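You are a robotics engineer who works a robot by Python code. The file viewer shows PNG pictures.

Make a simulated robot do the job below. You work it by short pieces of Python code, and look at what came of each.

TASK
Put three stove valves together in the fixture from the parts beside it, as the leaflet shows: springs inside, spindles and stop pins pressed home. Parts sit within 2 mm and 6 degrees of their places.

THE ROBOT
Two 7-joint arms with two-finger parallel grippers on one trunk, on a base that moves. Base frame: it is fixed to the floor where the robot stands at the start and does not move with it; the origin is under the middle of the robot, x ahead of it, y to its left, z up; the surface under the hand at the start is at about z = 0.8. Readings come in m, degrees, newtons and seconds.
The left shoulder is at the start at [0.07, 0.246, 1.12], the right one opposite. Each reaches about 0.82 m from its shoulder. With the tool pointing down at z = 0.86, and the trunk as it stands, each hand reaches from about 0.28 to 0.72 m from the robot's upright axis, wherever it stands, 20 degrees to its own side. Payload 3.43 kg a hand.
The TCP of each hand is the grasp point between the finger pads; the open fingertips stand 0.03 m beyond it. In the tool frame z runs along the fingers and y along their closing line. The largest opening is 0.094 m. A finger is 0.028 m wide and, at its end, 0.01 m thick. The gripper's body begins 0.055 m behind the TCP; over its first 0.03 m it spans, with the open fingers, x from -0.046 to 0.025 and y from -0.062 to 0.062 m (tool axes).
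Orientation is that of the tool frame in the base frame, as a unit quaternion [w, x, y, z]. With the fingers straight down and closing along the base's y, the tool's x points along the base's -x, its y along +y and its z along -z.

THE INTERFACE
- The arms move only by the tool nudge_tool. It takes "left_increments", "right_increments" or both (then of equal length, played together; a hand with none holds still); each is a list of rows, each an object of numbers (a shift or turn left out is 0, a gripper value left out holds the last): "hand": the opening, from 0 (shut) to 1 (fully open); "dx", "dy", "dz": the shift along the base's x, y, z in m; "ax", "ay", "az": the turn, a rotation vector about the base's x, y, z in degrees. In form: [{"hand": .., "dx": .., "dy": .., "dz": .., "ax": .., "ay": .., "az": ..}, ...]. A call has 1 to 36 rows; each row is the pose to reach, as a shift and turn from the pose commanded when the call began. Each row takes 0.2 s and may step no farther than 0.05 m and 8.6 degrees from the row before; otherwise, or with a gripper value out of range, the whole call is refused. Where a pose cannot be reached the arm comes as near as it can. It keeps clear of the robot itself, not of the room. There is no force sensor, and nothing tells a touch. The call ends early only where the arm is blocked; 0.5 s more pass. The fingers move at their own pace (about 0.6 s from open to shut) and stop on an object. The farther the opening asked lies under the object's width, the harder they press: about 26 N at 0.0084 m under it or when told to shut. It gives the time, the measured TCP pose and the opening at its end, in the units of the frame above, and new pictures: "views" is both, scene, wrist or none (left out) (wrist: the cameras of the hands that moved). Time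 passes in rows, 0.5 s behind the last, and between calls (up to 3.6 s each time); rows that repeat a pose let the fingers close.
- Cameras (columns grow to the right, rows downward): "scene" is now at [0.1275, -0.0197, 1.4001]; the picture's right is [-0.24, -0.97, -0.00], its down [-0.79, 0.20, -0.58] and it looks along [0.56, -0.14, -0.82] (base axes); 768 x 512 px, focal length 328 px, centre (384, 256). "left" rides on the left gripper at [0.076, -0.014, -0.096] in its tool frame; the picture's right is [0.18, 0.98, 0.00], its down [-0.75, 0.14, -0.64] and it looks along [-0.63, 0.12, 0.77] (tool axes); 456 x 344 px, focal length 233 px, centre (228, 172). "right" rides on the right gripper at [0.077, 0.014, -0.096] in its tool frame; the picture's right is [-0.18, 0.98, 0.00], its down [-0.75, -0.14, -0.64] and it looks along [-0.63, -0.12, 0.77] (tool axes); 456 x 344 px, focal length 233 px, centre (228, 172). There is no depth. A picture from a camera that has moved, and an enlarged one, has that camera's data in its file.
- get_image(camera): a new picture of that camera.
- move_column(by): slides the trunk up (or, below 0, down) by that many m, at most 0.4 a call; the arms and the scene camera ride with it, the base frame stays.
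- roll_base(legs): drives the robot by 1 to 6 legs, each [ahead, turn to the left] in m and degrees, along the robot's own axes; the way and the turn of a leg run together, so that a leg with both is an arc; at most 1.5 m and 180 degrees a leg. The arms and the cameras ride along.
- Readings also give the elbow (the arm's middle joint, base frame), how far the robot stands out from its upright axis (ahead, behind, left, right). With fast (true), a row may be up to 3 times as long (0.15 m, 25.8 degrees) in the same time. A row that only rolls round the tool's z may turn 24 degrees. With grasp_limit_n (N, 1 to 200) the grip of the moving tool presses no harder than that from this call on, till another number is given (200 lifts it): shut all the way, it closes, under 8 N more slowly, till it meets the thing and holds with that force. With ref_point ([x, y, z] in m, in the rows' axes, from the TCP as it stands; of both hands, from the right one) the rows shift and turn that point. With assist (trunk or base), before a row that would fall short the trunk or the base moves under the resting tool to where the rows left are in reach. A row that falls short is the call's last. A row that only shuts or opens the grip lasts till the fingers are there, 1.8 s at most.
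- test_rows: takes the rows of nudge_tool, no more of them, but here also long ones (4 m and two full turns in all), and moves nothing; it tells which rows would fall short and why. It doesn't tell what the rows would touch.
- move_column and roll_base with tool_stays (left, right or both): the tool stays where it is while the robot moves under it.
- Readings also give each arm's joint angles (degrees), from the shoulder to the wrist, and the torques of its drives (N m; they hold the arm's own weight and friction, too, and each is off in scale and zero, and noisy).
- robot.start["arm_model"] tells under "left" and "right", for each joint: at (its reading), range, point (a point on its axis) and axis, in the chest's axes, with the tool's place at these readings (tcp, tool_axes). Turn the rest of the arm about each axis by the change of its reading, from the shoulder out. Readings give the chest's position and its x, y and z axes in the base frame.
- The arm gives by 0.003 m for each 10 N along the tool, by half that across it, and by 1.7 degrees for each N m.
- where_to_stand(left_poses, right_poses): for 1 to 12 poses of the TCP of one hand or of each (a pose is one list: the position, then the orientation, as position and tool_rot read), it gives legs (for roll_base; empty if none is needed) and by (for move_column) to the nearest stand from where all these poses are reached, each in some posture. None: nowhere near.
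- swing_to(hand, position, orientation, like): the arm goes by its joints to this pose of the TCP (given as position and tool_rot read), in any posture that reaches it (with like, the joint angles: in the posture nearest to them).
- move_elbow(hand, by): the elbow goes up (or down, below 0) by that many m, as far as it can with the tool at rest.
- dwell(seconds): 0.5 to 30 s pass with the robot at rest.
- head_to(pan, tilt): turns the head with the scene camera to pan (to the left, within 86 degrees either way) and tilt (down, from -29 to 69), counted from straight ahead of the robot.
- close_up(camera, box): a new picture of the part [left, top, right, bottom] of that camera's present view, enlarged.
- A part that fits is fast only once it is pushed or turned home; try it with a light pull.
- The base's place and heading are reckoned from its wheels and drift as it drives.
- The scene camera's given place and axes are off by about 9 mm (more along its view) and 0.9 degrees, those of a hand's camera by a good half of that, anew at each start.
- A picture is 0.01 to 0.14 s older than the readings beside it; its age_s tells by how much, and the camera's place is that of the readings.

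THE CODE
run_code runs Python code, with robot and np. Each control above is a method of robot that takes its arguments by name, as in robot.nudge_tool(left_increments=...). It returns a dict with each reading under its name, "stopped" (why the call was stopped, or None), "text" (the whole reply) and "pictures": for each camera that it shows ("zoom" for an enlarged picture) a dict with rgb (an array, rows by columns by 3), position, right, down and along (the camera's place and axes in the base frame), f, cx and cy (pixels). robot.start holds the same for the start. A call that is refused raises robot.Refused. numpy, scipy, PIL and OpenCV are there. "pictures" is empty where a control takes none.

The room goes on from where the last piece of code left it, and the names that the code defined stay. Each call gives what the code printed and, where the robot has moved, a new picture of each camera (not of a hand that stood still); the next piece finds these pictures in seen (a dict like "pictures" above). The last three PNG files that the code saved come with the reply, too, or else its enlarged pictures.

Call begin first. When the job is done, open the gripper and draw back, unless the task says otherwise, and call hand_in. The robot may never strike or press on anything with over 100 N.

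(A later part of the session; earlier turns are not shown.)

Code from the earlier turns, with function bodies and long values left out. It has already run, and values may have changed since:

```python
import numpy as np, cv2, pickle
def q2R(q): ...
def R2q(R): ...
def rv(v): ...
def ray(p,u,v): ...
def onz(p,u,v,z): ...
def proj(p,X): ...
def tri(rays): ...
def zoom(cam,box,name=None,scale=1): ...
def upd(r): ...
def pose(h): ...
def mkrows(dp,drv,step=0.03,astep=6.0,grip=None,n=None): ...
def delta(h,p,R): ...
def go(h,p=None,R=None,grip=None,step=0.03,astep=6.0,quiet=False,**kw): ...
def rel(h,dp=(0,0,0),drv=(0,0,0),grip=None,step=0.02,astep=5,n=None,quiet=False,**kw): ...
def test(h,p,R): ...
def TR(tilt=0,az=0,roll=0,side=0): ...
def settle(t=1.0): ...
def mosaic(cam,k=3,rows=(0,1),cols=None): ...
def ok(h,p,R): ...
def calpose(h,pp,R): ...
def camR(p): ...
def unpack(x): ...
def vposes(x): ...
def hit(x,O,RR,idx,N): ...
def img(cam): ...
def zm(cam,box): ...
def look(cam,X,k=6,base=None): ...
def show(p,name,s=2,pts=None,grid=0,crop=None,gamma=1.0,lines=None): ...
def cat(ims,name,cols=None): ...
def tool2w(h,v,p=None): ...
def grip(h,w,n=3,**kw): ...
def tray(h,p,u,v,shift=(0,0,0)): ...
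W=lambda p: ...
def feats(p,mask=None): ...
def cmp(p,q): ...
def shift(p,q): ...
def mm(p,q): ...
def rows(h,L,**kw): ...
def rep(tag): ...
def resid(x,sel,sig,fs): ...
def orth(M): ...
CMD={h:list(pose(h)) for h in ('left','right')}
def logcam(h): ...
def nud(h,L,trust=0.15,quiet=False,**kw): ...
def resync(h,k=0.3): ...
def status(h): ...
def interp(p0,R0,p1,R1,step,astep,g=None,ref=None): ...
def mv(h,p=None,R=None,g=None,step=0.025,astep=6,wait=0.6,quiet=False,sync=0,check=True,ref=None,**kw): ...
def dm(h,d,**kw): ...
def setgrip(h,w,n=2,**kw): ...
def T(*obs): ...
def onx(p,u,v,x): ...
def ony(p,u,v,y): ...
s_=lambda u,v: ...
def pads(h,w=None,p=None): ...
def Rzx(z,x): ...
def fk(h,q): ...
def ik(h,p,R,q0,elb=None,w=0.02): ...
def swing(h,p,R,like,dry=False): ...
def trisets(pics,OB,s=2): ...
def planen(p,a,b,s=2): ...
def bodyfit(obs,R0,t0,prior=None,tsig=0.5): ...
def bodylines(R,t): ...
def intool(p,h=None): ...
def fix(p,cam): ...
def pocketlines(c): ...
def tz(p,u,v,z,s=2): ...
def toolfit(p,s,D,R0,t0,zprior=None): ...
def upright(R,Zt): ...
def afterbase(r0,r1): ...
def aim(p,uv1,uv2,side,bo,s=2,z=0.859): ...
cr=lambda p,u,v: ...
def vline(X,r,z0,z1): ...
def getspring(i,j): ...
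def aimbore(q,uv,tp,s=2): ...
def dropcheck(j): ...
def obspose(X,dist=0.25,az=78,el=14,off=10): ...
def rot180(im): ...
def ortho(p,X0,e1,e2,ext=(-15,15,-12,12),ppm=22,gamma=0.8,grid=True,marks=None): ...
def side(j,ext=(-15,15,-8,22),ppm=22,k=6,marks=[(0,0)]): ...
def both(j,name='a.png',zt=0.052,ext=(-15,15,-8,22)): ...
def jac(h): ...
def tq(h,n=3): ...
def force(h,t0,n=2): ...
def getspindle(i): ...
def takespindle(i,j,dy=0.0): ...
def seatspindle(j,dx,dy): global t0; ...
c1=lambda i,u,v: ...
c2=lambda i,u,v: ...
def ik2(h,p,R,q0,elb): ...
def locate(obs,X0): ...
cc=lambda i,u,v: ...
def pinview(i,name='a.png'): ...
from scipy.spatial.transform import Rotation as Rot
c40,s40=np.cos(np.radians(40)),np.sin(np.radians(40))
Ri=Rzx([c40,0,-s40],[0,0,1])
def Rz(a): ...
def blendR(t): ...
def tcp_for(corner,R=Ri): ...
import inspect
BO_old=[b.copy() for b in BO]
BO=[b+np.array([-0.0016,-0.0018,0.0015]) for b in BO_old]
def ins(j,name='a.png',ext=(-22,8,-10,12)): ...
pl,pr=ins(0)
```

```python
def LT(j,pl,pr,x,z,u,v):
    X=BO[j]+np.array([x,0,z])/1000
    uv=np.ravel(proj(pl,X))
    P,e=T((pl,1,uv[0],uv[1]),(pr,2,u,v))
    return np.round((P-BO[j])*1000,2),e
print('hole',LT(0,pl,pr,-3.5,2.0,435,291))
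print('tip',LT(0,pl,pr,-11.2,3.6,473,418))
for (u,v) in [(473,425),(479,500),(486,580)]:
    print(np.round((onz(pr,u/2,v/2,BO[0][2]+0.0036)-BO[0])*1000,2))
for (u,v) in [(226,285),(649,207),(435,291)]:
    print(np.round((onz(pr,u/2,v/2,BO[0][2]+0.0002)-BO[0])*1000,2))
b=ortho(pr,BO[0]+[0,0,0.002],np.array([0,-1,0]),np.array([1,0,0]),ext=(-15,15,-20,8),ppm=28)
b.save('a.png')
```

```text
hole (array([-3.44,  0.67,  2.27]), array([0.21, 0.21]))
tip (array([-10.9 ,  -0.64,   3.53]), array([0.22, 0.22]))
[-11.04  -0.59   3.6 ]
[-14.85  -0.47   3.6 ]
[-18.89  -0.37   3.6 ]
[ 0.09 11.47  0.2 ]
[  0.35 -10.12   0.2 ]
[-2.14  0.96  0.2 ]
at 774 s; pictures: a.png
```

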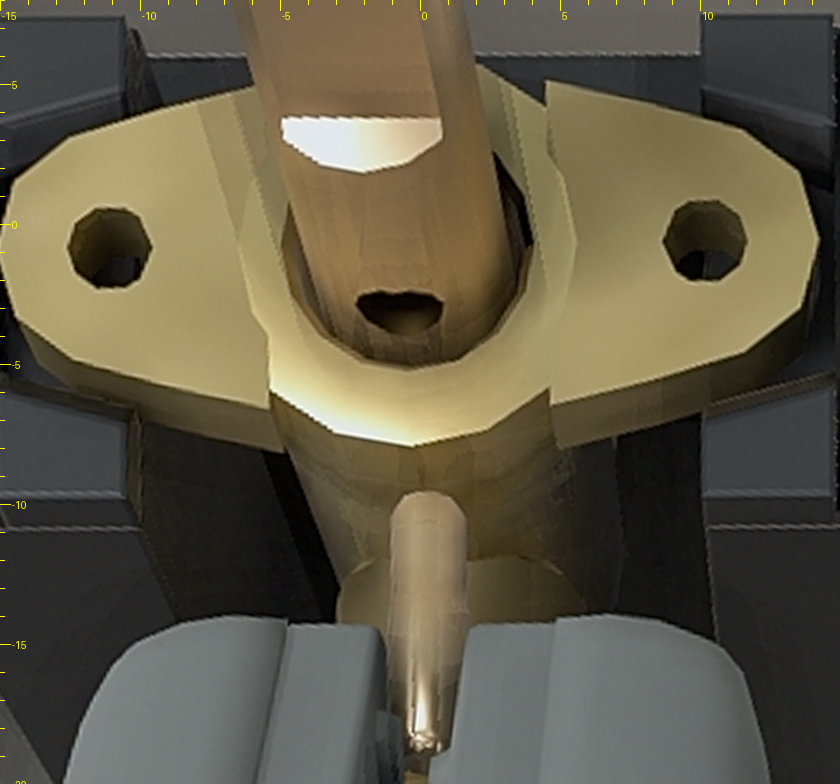

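```python
tipT=np.array([.0132,0,.0305])+0.0043*np.array([s40,0,c40])
def dtip(d,rot=(0,0,0),**kw):
    p0,R0=CMD['right']
    R1=Rot.from_rotvec(np.radians(rot)).as_matrix()@R0
    tip=p0+R0@tipT+np.array(d)/1000
    return mv('right',tip-R1@tipT,R1,**kw)
dtip([2.5,1.3,-0.9],rot=(0,0,2),step=0.002)
dtip([3,0,0],step=0.002)
pl,pr=ins(0)
```

```text
right at [ 0.4785 -0.2593  0.8733] meas-cmd mm [-0.5  1.9  1.2] deg [-0.3  -0.06  0.01] w 0.0014 q [118.7, 63.8, 36.7, 126.9, 8.0, 55.5, 80.1] elb z 1.1599
right at [ 0.4809 -0.2608  0.8729] meas-cmd mm [-1.1  0.4  0.8] deg [-0.3  -0.06  0.01] w 0.0014 q [118.4, 63.4, 36.9, 126.4, 8.2, 55.2, 80.2] elb z 1.1618
at 777 s; pictures: scene, right, a.png
```

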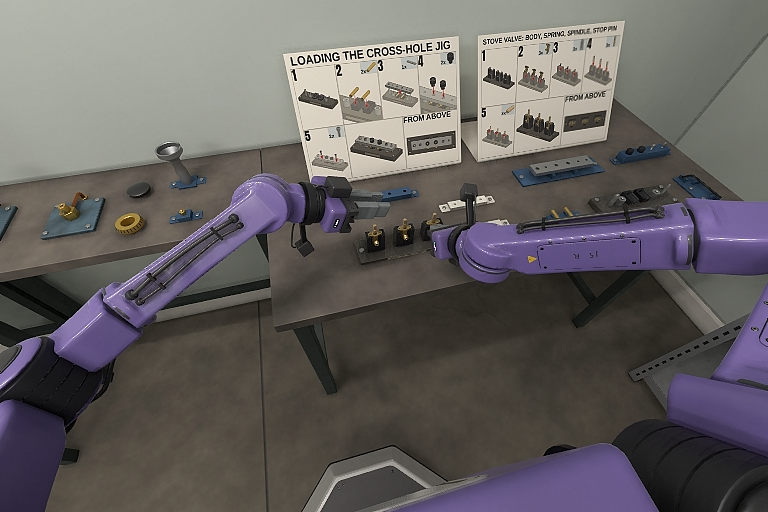

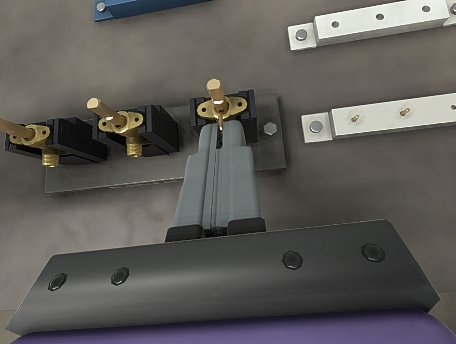

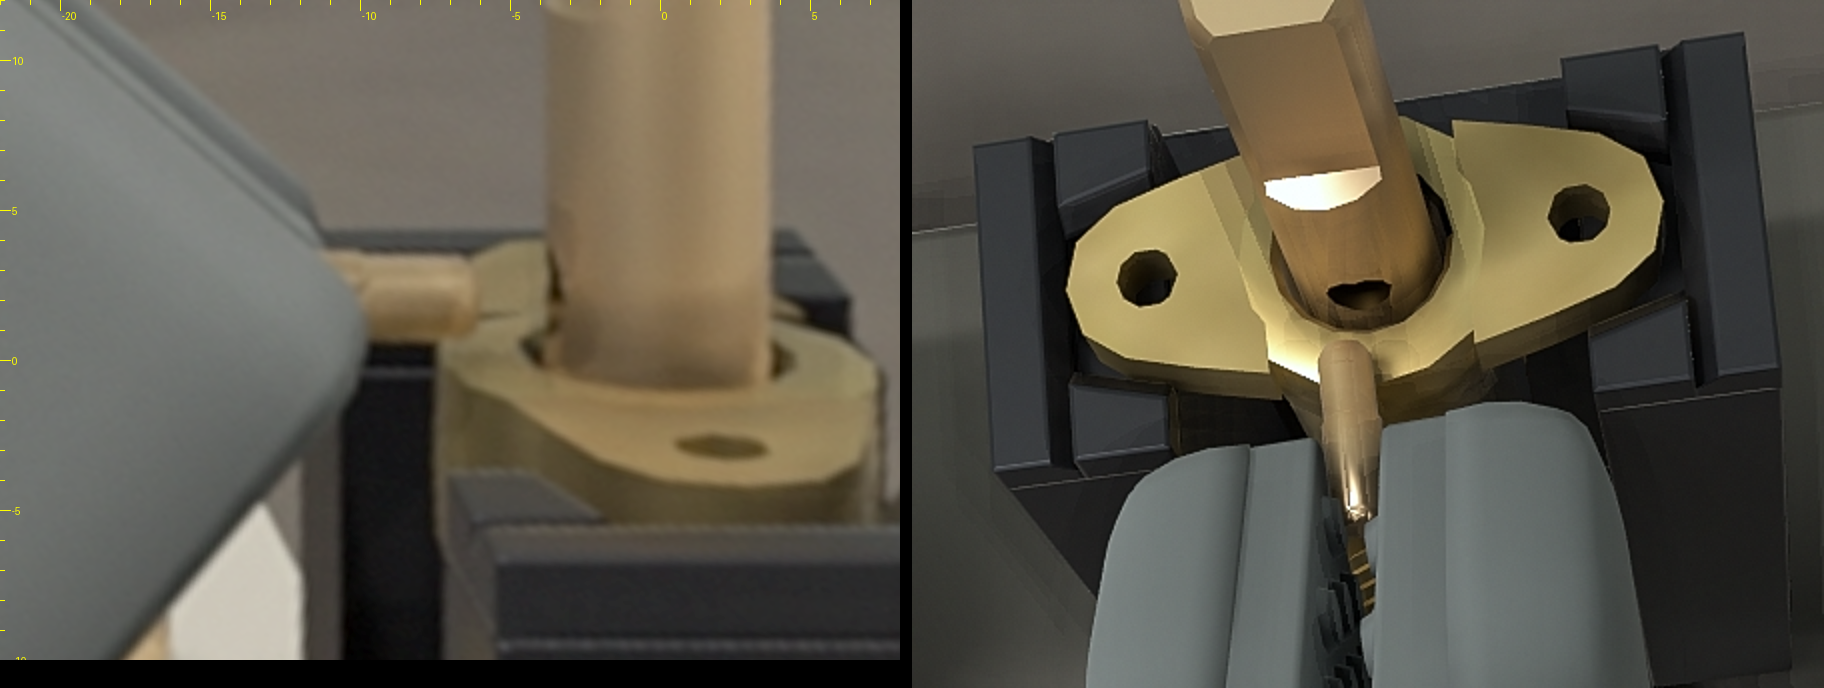

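```python
print('hole',LT(0,pl,pr,-3.5,2.0,447,294))
print('tip',LT(0,pl,pr,-6.3,2.1,433,349))
dtip([1.3,-0.7,0])
pl,pr=ins(0)
```

```text
hole (array([-3.49,  0.25,  2.09]), array([0.06, 0.06]))
tip (array([-6.4 ,  1.09,  2.43]), array([0.1, 0.1]))
right at [ 0.484  -0.2629  0.8717] meas-cmd mm [ 0.7 -1.  -0.4] deg [-0.3  -0.06  0.01] w 0.0014 q [118.3, 63.3, 37.0, 125.9, 8.4, 54.8, 80.2] elb z 1.1618
at 779 s; pictures: scene, a.png
```

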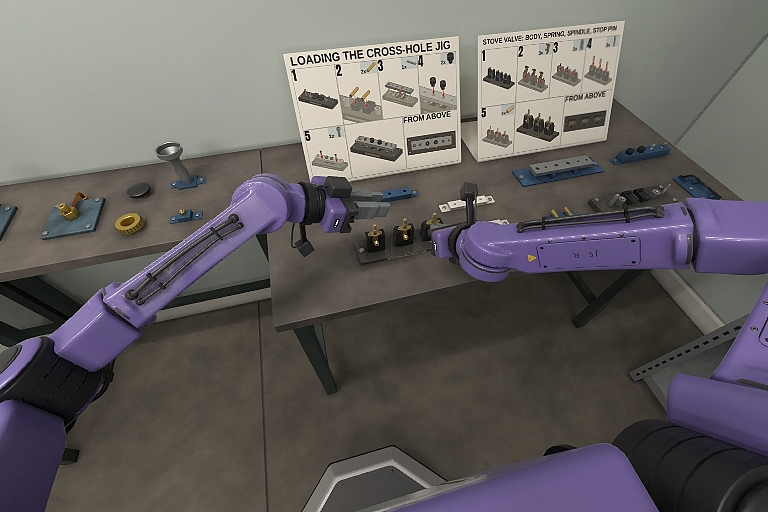

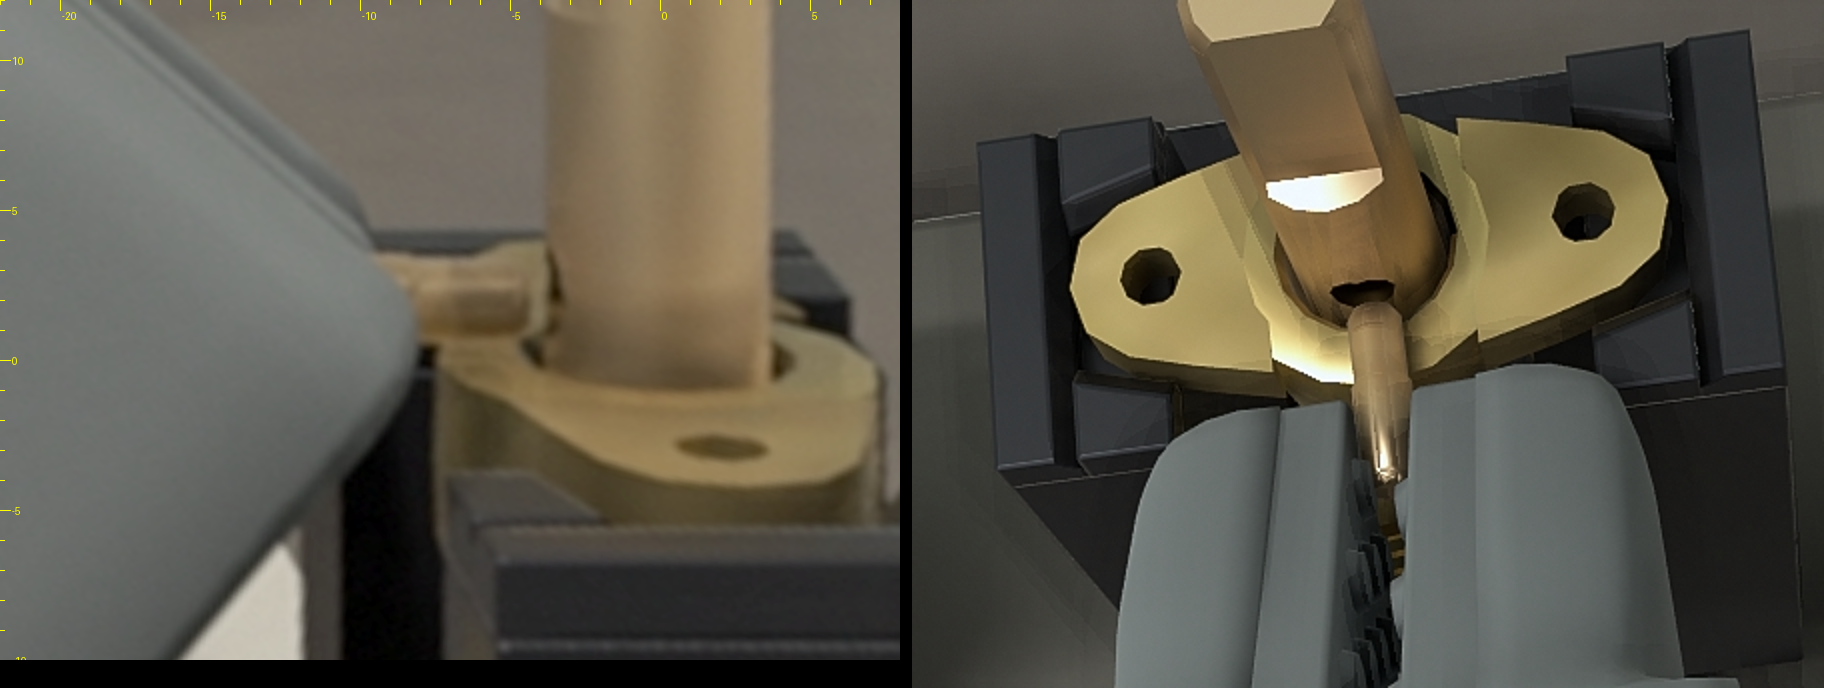

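```python
dtip([0.2,0.4,0])
pl,pr=ins(0)
```

```text
right at [ 0.484  -0.2629  0.8718] meas-cmd mm [ 0.5 -1.4 -0.3] deg [-0.3  -0.06  0.01] w 0.0014 q [118.3, 63.3, 37.0, 125.9, 8.4, 54.8, 80.2] elb z 1.1618
at 779 s; pictures: scene, a.png
```

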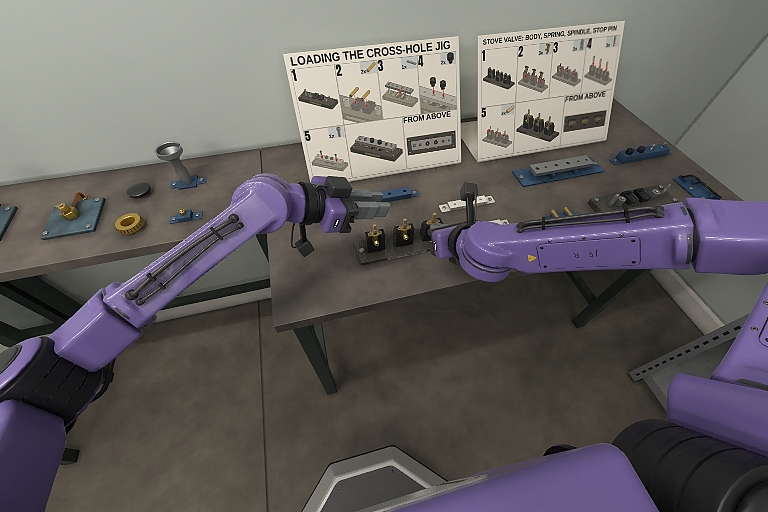

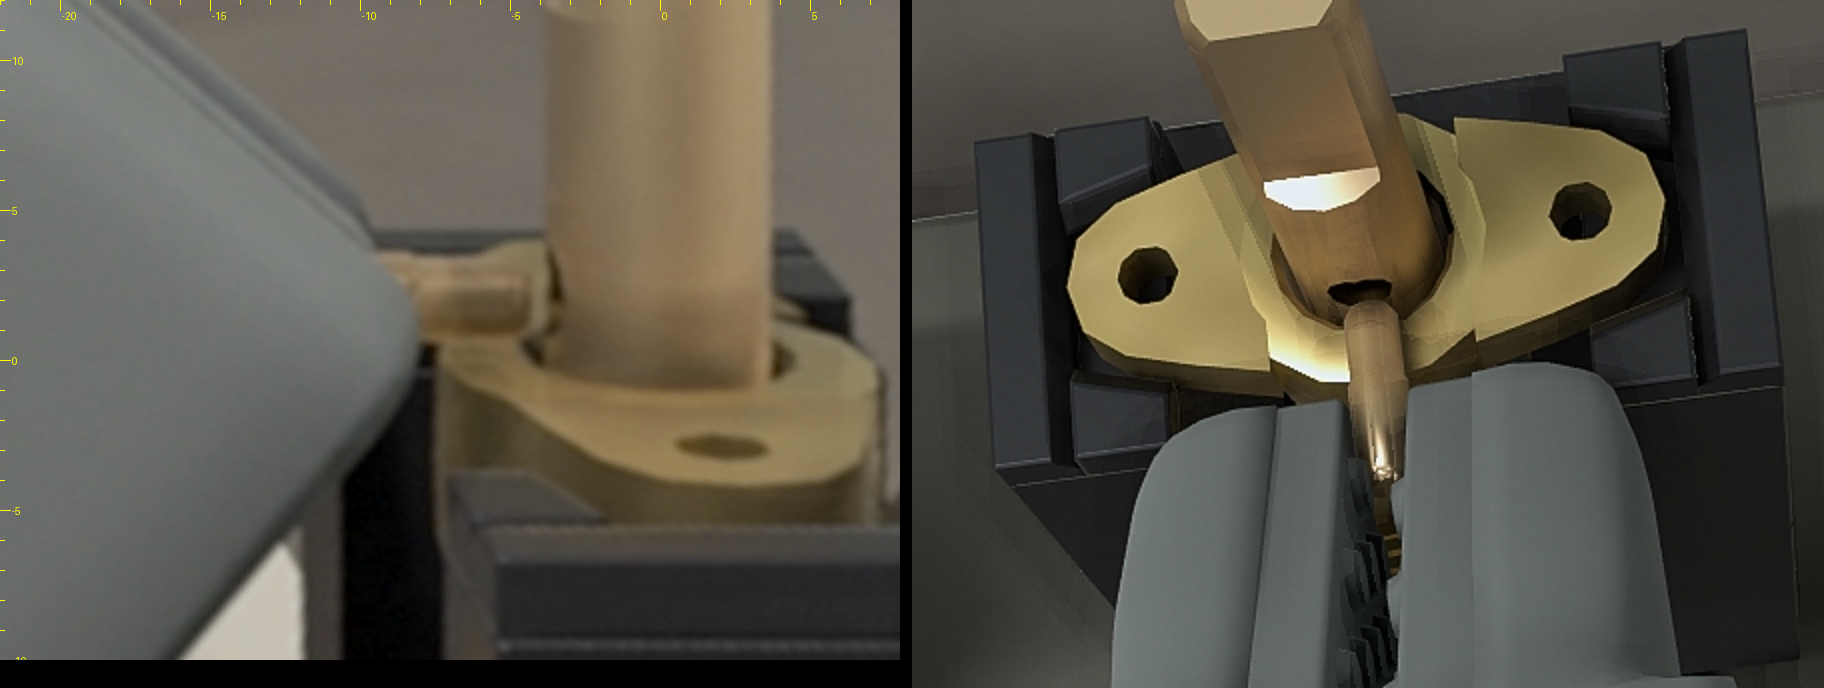

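```python
dtip([0.1,0.3,0])
pl,pr=ins(0)
```

```text
right at [ 0.4842 -0.2612  0.873 ] meas-cmd mm [ 0.6 -0.   0.9] deg [-0.3  -0.06  0.01] w 0.0014 q [118.2, 63.1, 37.1, 125.9, 8.4, 54.9, 80.4] elb z 1.1615
at 780 s; pictures: scene, a.png
```

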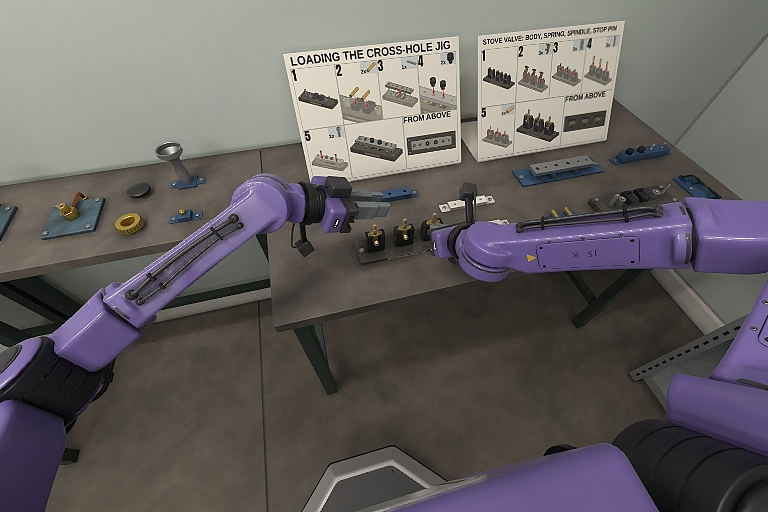

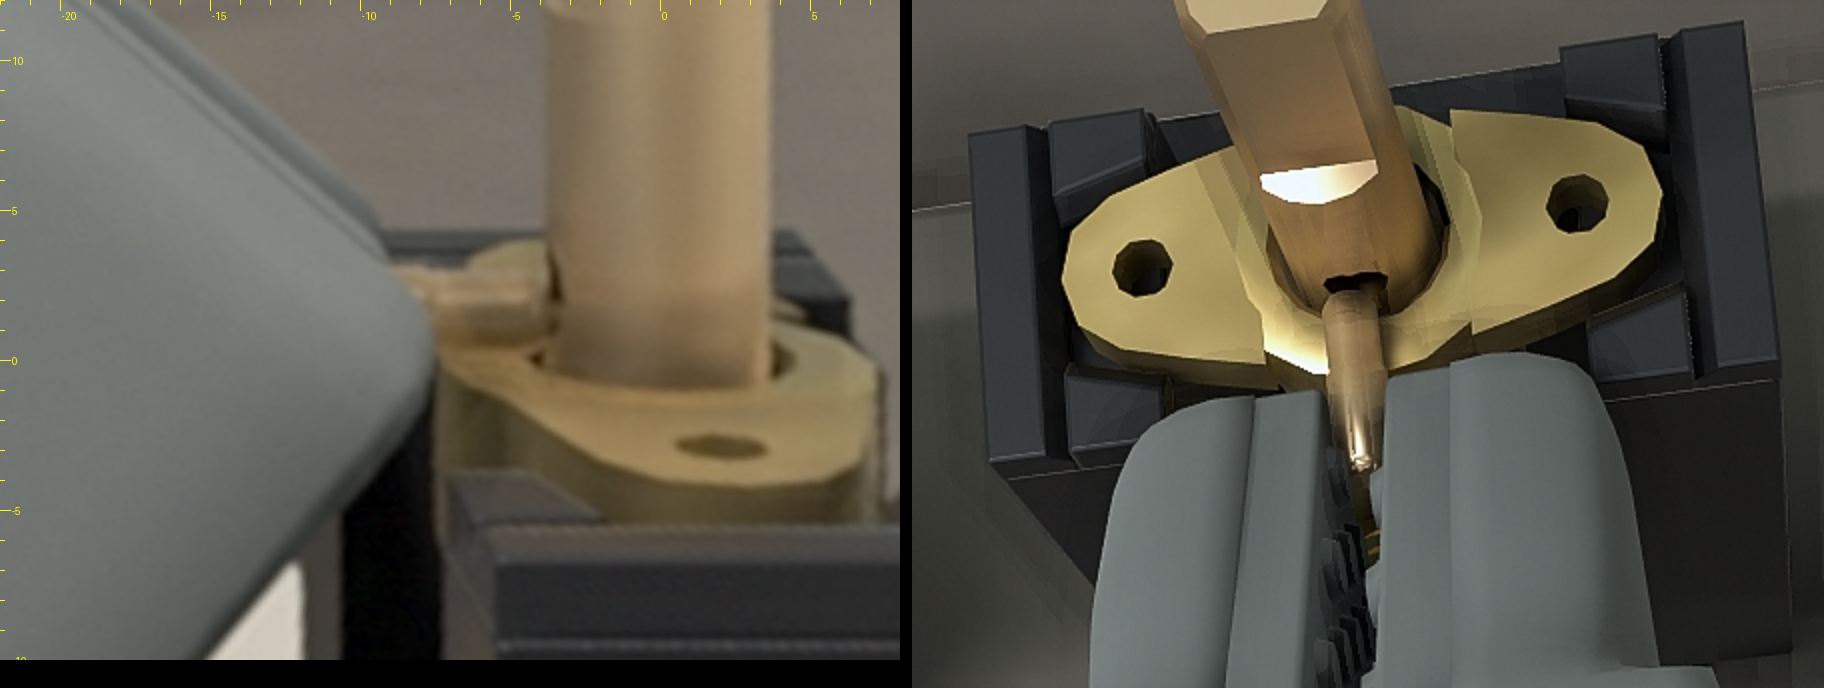

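```python
t0=tq('right')
dtip([1.5,-0.1,0.15],step=0.0007)
print(force('right',t0))
pl,pr=ins(0)
```

```text
right at [ 0.4839 -0.2598  0.8727] meas-cmd mm [-1.2  1.5  0.5] deg [-0.3  -0.06  0.01] w 0.0014 q [118.0, 62.8, 37.2, 125.7, 8.4, 54.9, 80.5] elb z 1.1594
[ 0.  -0.2  0.2]
at 784 s; pictures: scene, a.png
```

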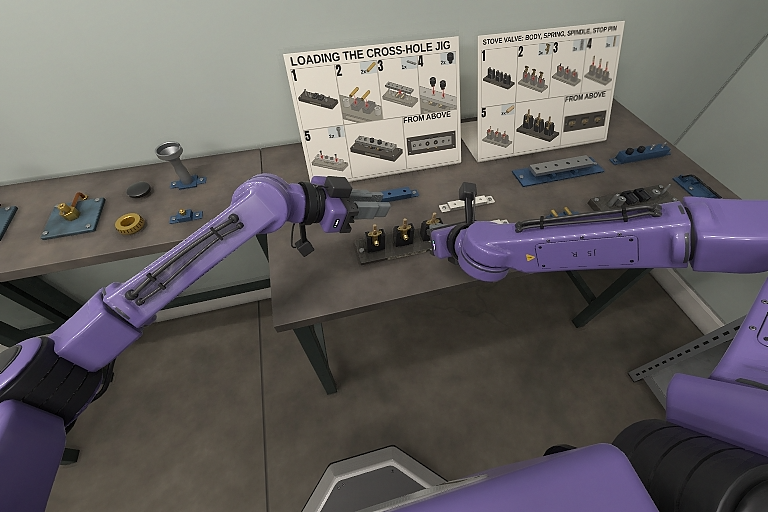

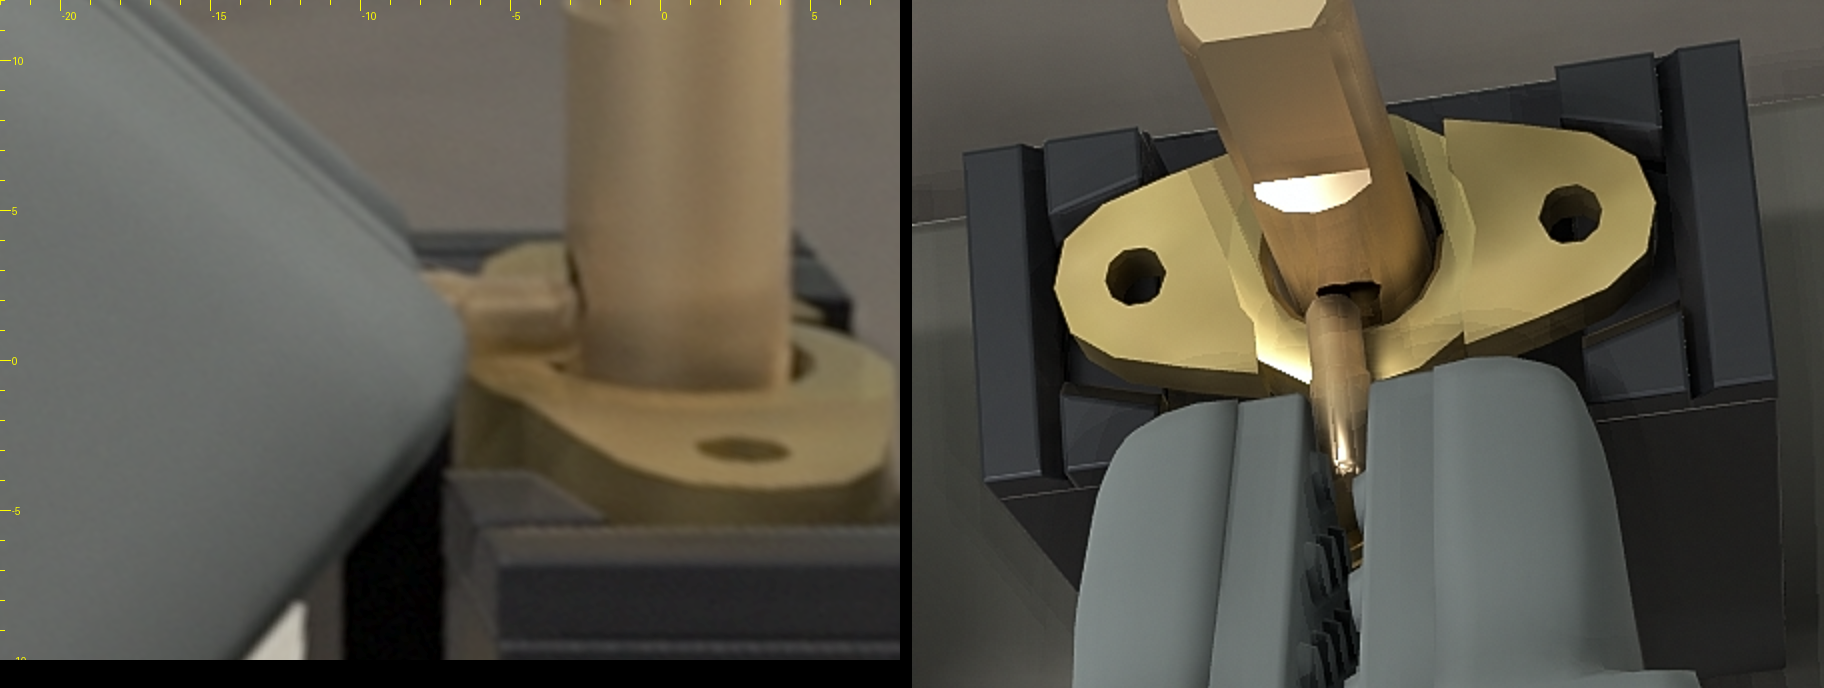

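```python
dtip([-0.2,-0.7,0.25],step=0.0005)
print(force('right',t0))
pl,pr=ins(0)
```

```text
right at [ 0.4853 -0.2614  0.8721] meas-cmd mm [ 0.4  0.6 -0.4] deg [-0.3  -0.06  0.01] w 0.0014 q [118.1, 63.0, 37.1, 125.7, 8.4, 54.7, 80.4] elb z 1.1628
[-1.4 -0.3 -0. ]
at 787 s; pictures: scene, a.png
```

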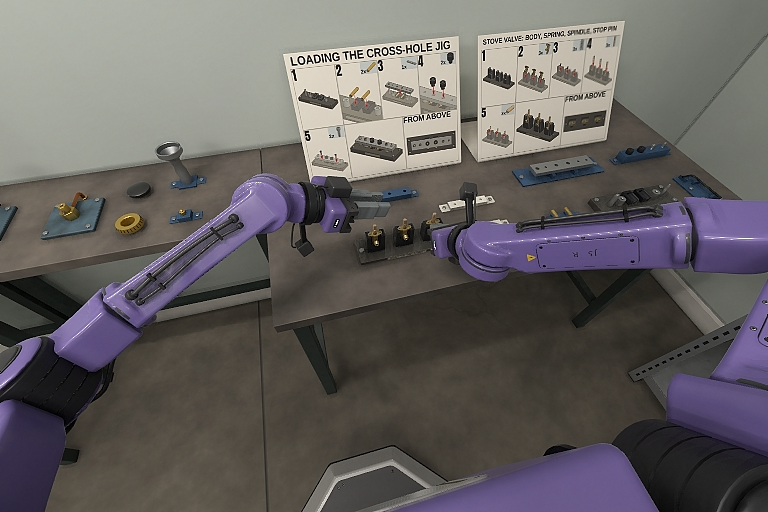

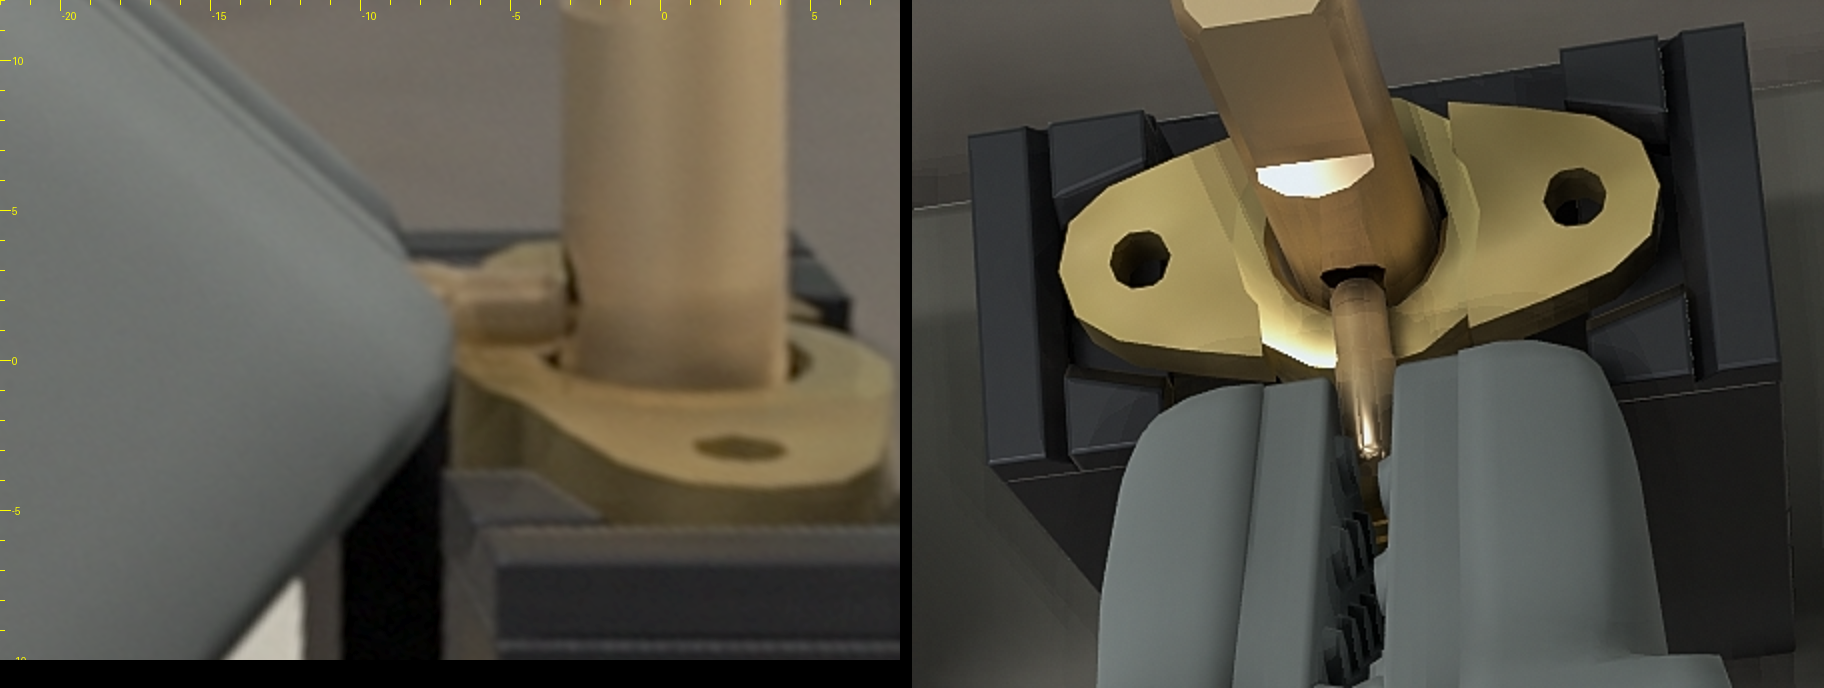

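```python
dtip([1.0,0.0,0.1],step=0.0005)
print(force('right',t0))
pl,pr=ins(0)
```

```text
right at [ 0.4847 -0.2609  0.8745] meas-cmd mm [-1.2  1.1  1.9] deg [-0.3   0.04  0.26] w 0.0014 q [118.4, 63.0, 37.1, 125.6, 8.9, 54.6, 80.1] elb z 1.1628
[ 0.8 -0.1  0.5]
at 789 s; pictures: scene, a.png
```

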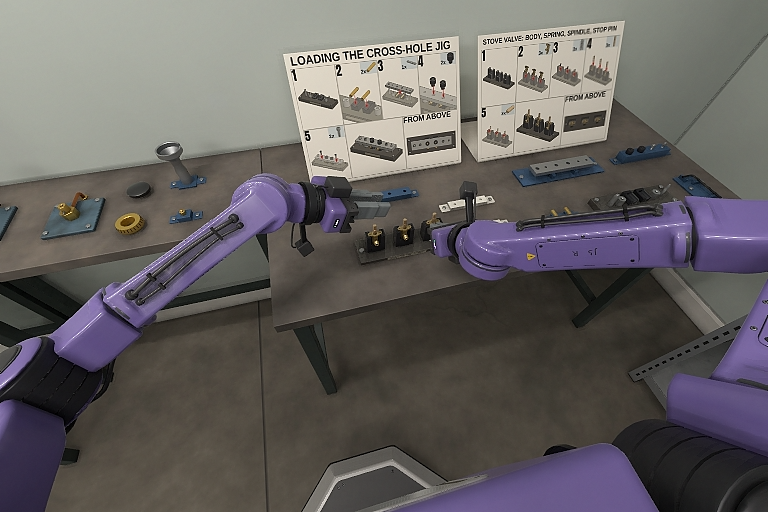

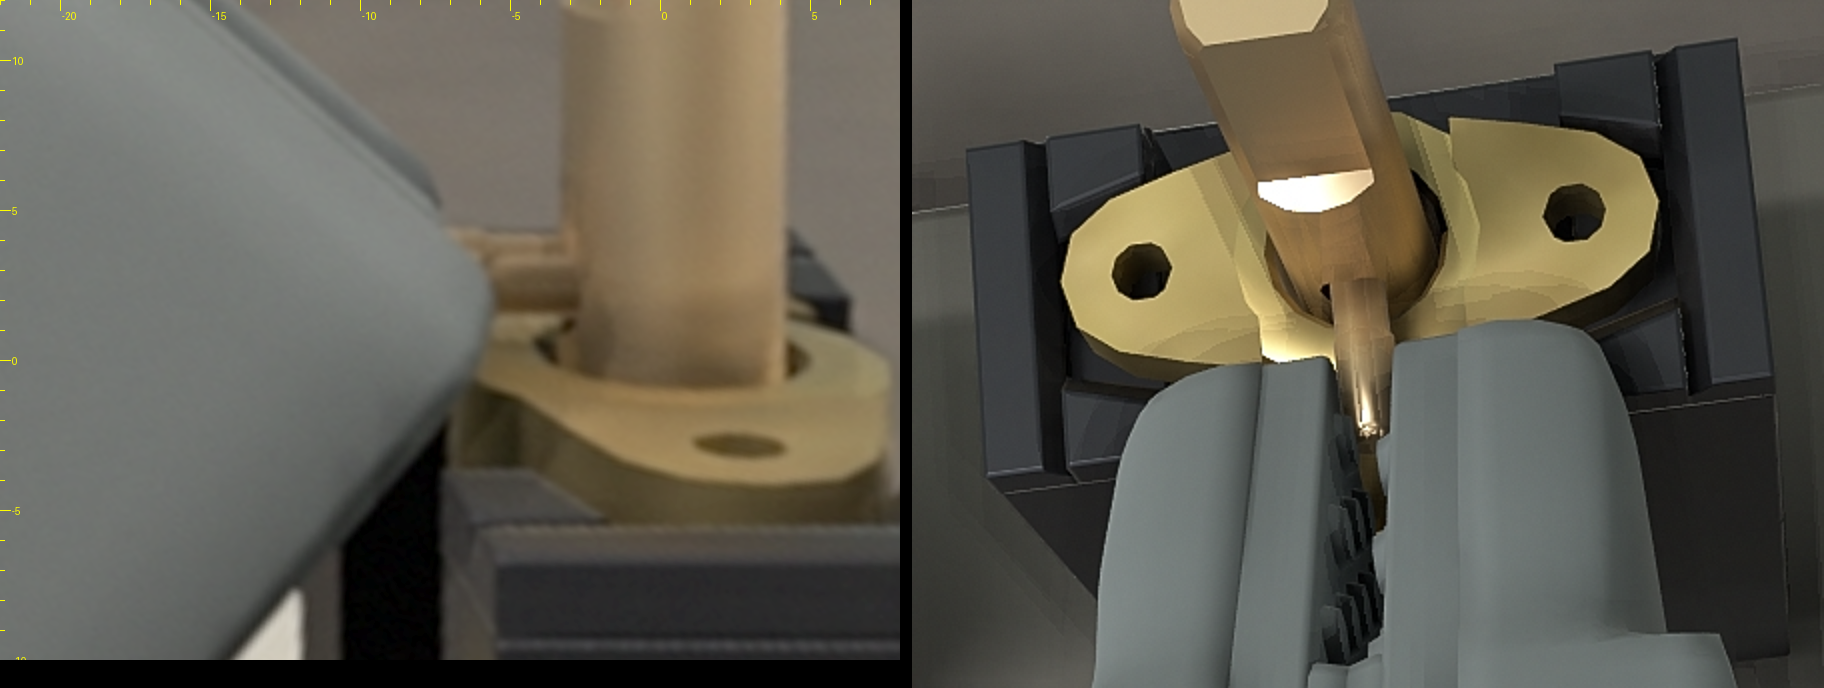

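```python
dtip([0.4,0.1,-0.6],step=0.0005)
print(force('right',t0))
pl,pr=ins(0)
```

```text
right at [ 0.485  -0.261   0.8723] meas-cmd mm [-1.3  0.9  0.3] deg [-0.4  -0.32 -0.04] w 0.0014 q [118.1, 63.0, 37.2, 125.5, 8.4, 54.6, 80.4] elb z 1.1628
[-0.7 -0.3 -2. ]
at 791 s; pictures: scene, a.png
```

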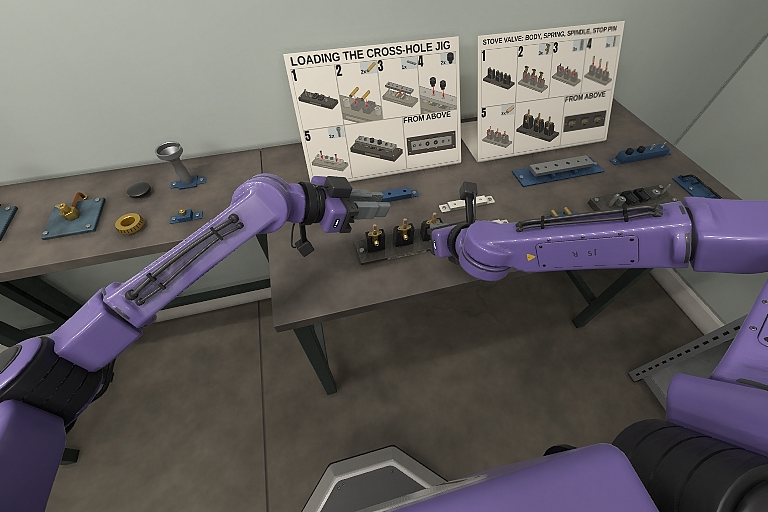

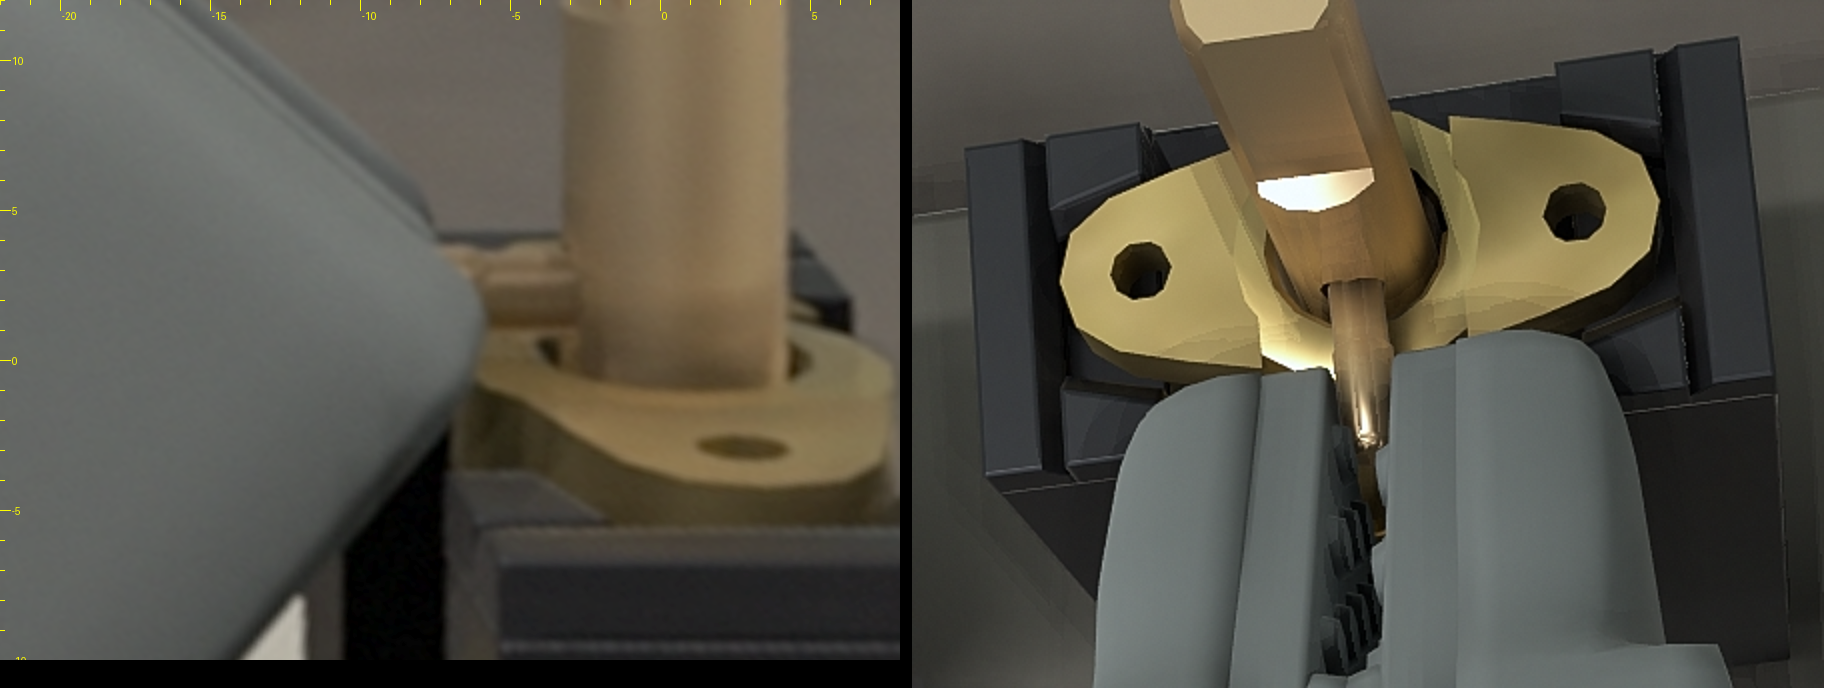

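```python
dtip([0.0,0.0,0.0],rot=(0,4,0),astep=1.0)
print(force('right',t0))
pl,pr=ins(0)
```

```text
right at [ 0.4862 -0.262   0.8739] meas-cmd mm [-0.8 -0.1 -0.6] deg [ 0.1  -0.26  0.09] w 0.0014 q [120.7, 62.0, 36.7, 124.4, 17.9, 52.7, 75.9] elb z 1.1725
[ 1.5  0.3 -2.1]
at 794 s; pictures: scene, right, a.png
```

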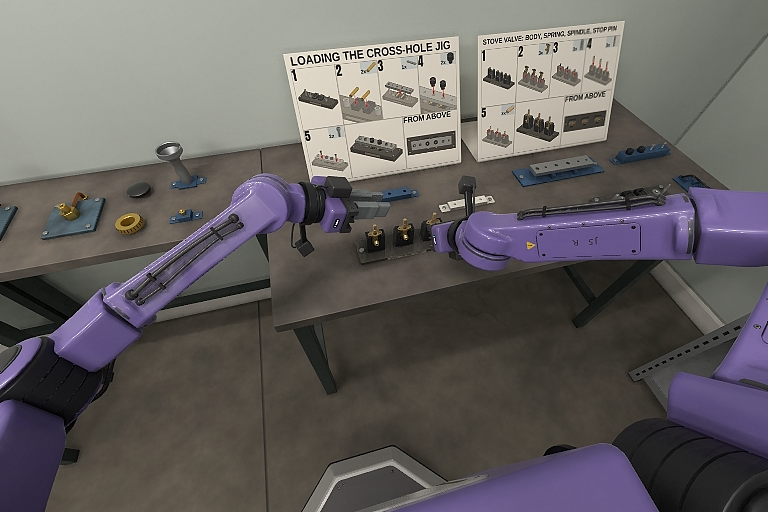

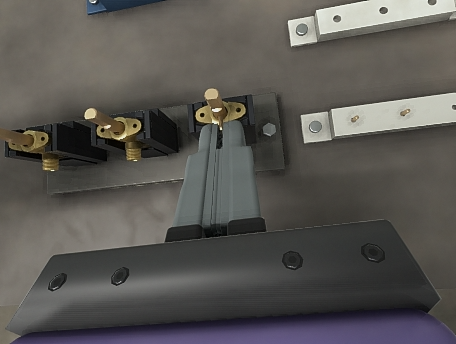

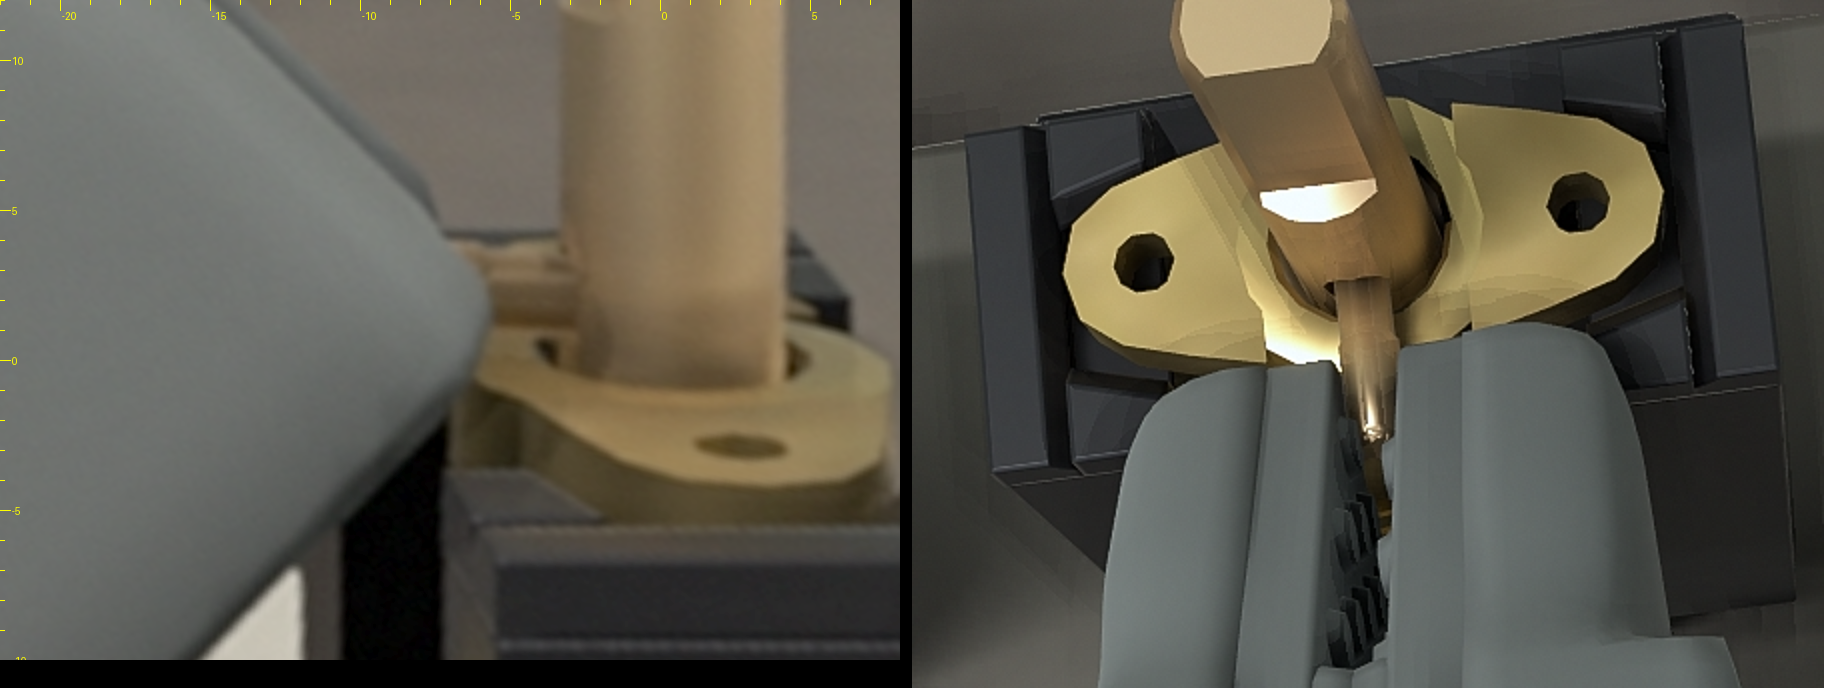

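```python
dtip([0.9,0.25,-0.2],rot=(0,4,0),astep=1.0)
print(force('right',t0))
pl,pr=ins(0)
```

```text
right at [ 0.4872 -0.2602  0.8779] meas-cmd mm [-1.6  1.4  1.2] deg [ 0.03 -0.35  0.1 ] w 0.0016 q [122.8, 60.1, 36.4, 122.7, 27.2, 51.7, 71.0] elb z 1.1809
[ 1.6 -0.1 -2.9]
at 797 s; pictures: scene, right, a.png
```

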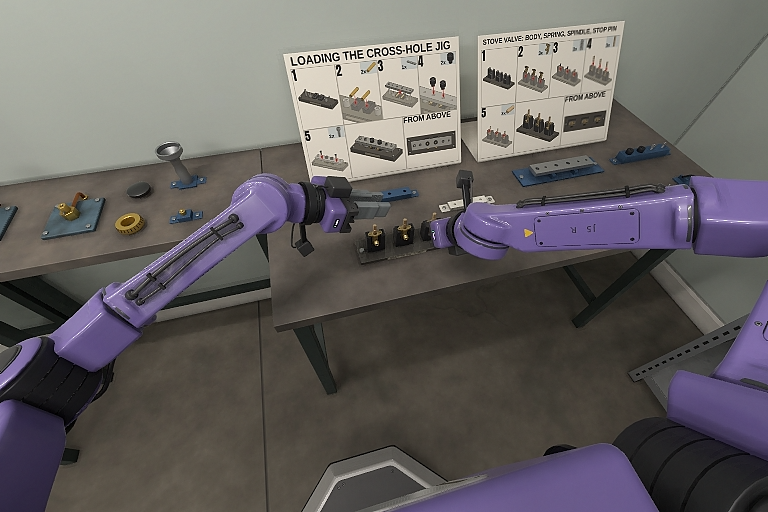

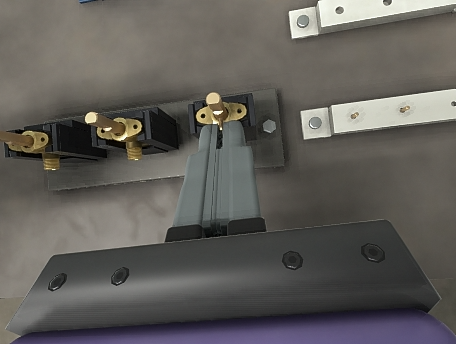

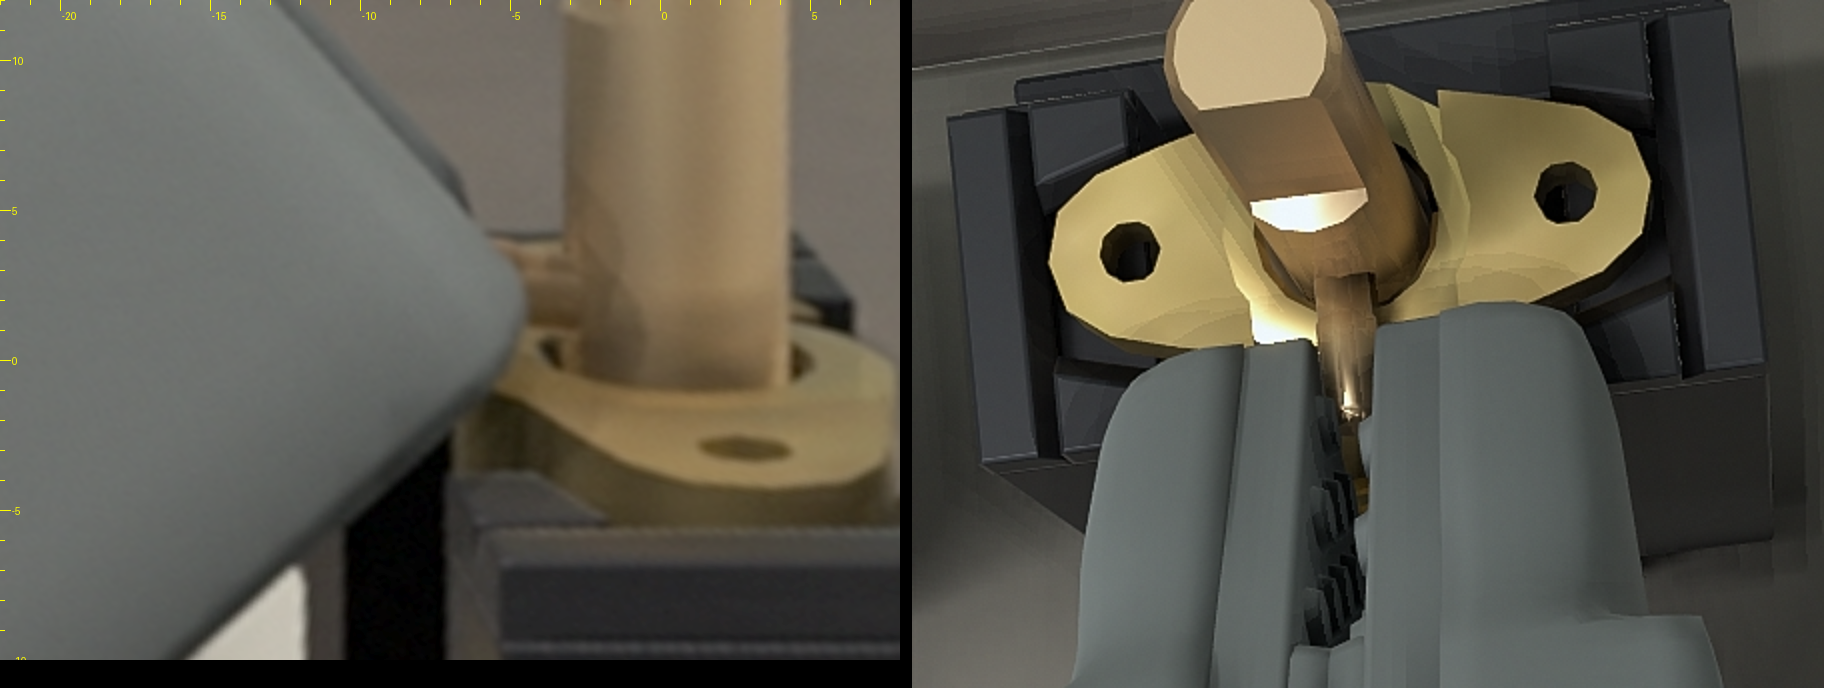

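```python
setgrip('right',0.0055,3)
status('right')
pl,pr=ins(0,'b.png')
dtip([-2.4,0.0,0.0],step=0.0008)
pl,pr=ins(0)
```

```text
right at [ 0.4877 -0.2614  0.878 ] meas-cmd mm [-1.1  0.2  1.3] deg [ 0.11  0.02 -0.11] w 0.0049 q [122.9, 60.1, 36.3, 122.7, 27.8, 51.7, 70.7] elb z 1.1809
right at [ 0.486  -0.2616  0.8763] meas-cmd mm [-0.4  0.  -0.4] deg [ 0.03 -0.09  0.1 ] w 0.005 q [122.9, 60.3, 36.2, 123.0, 27.4, 51.9, 70.8] elb z 1.1763
at 799 s; pictures: scene, right, b.png, a.png
```

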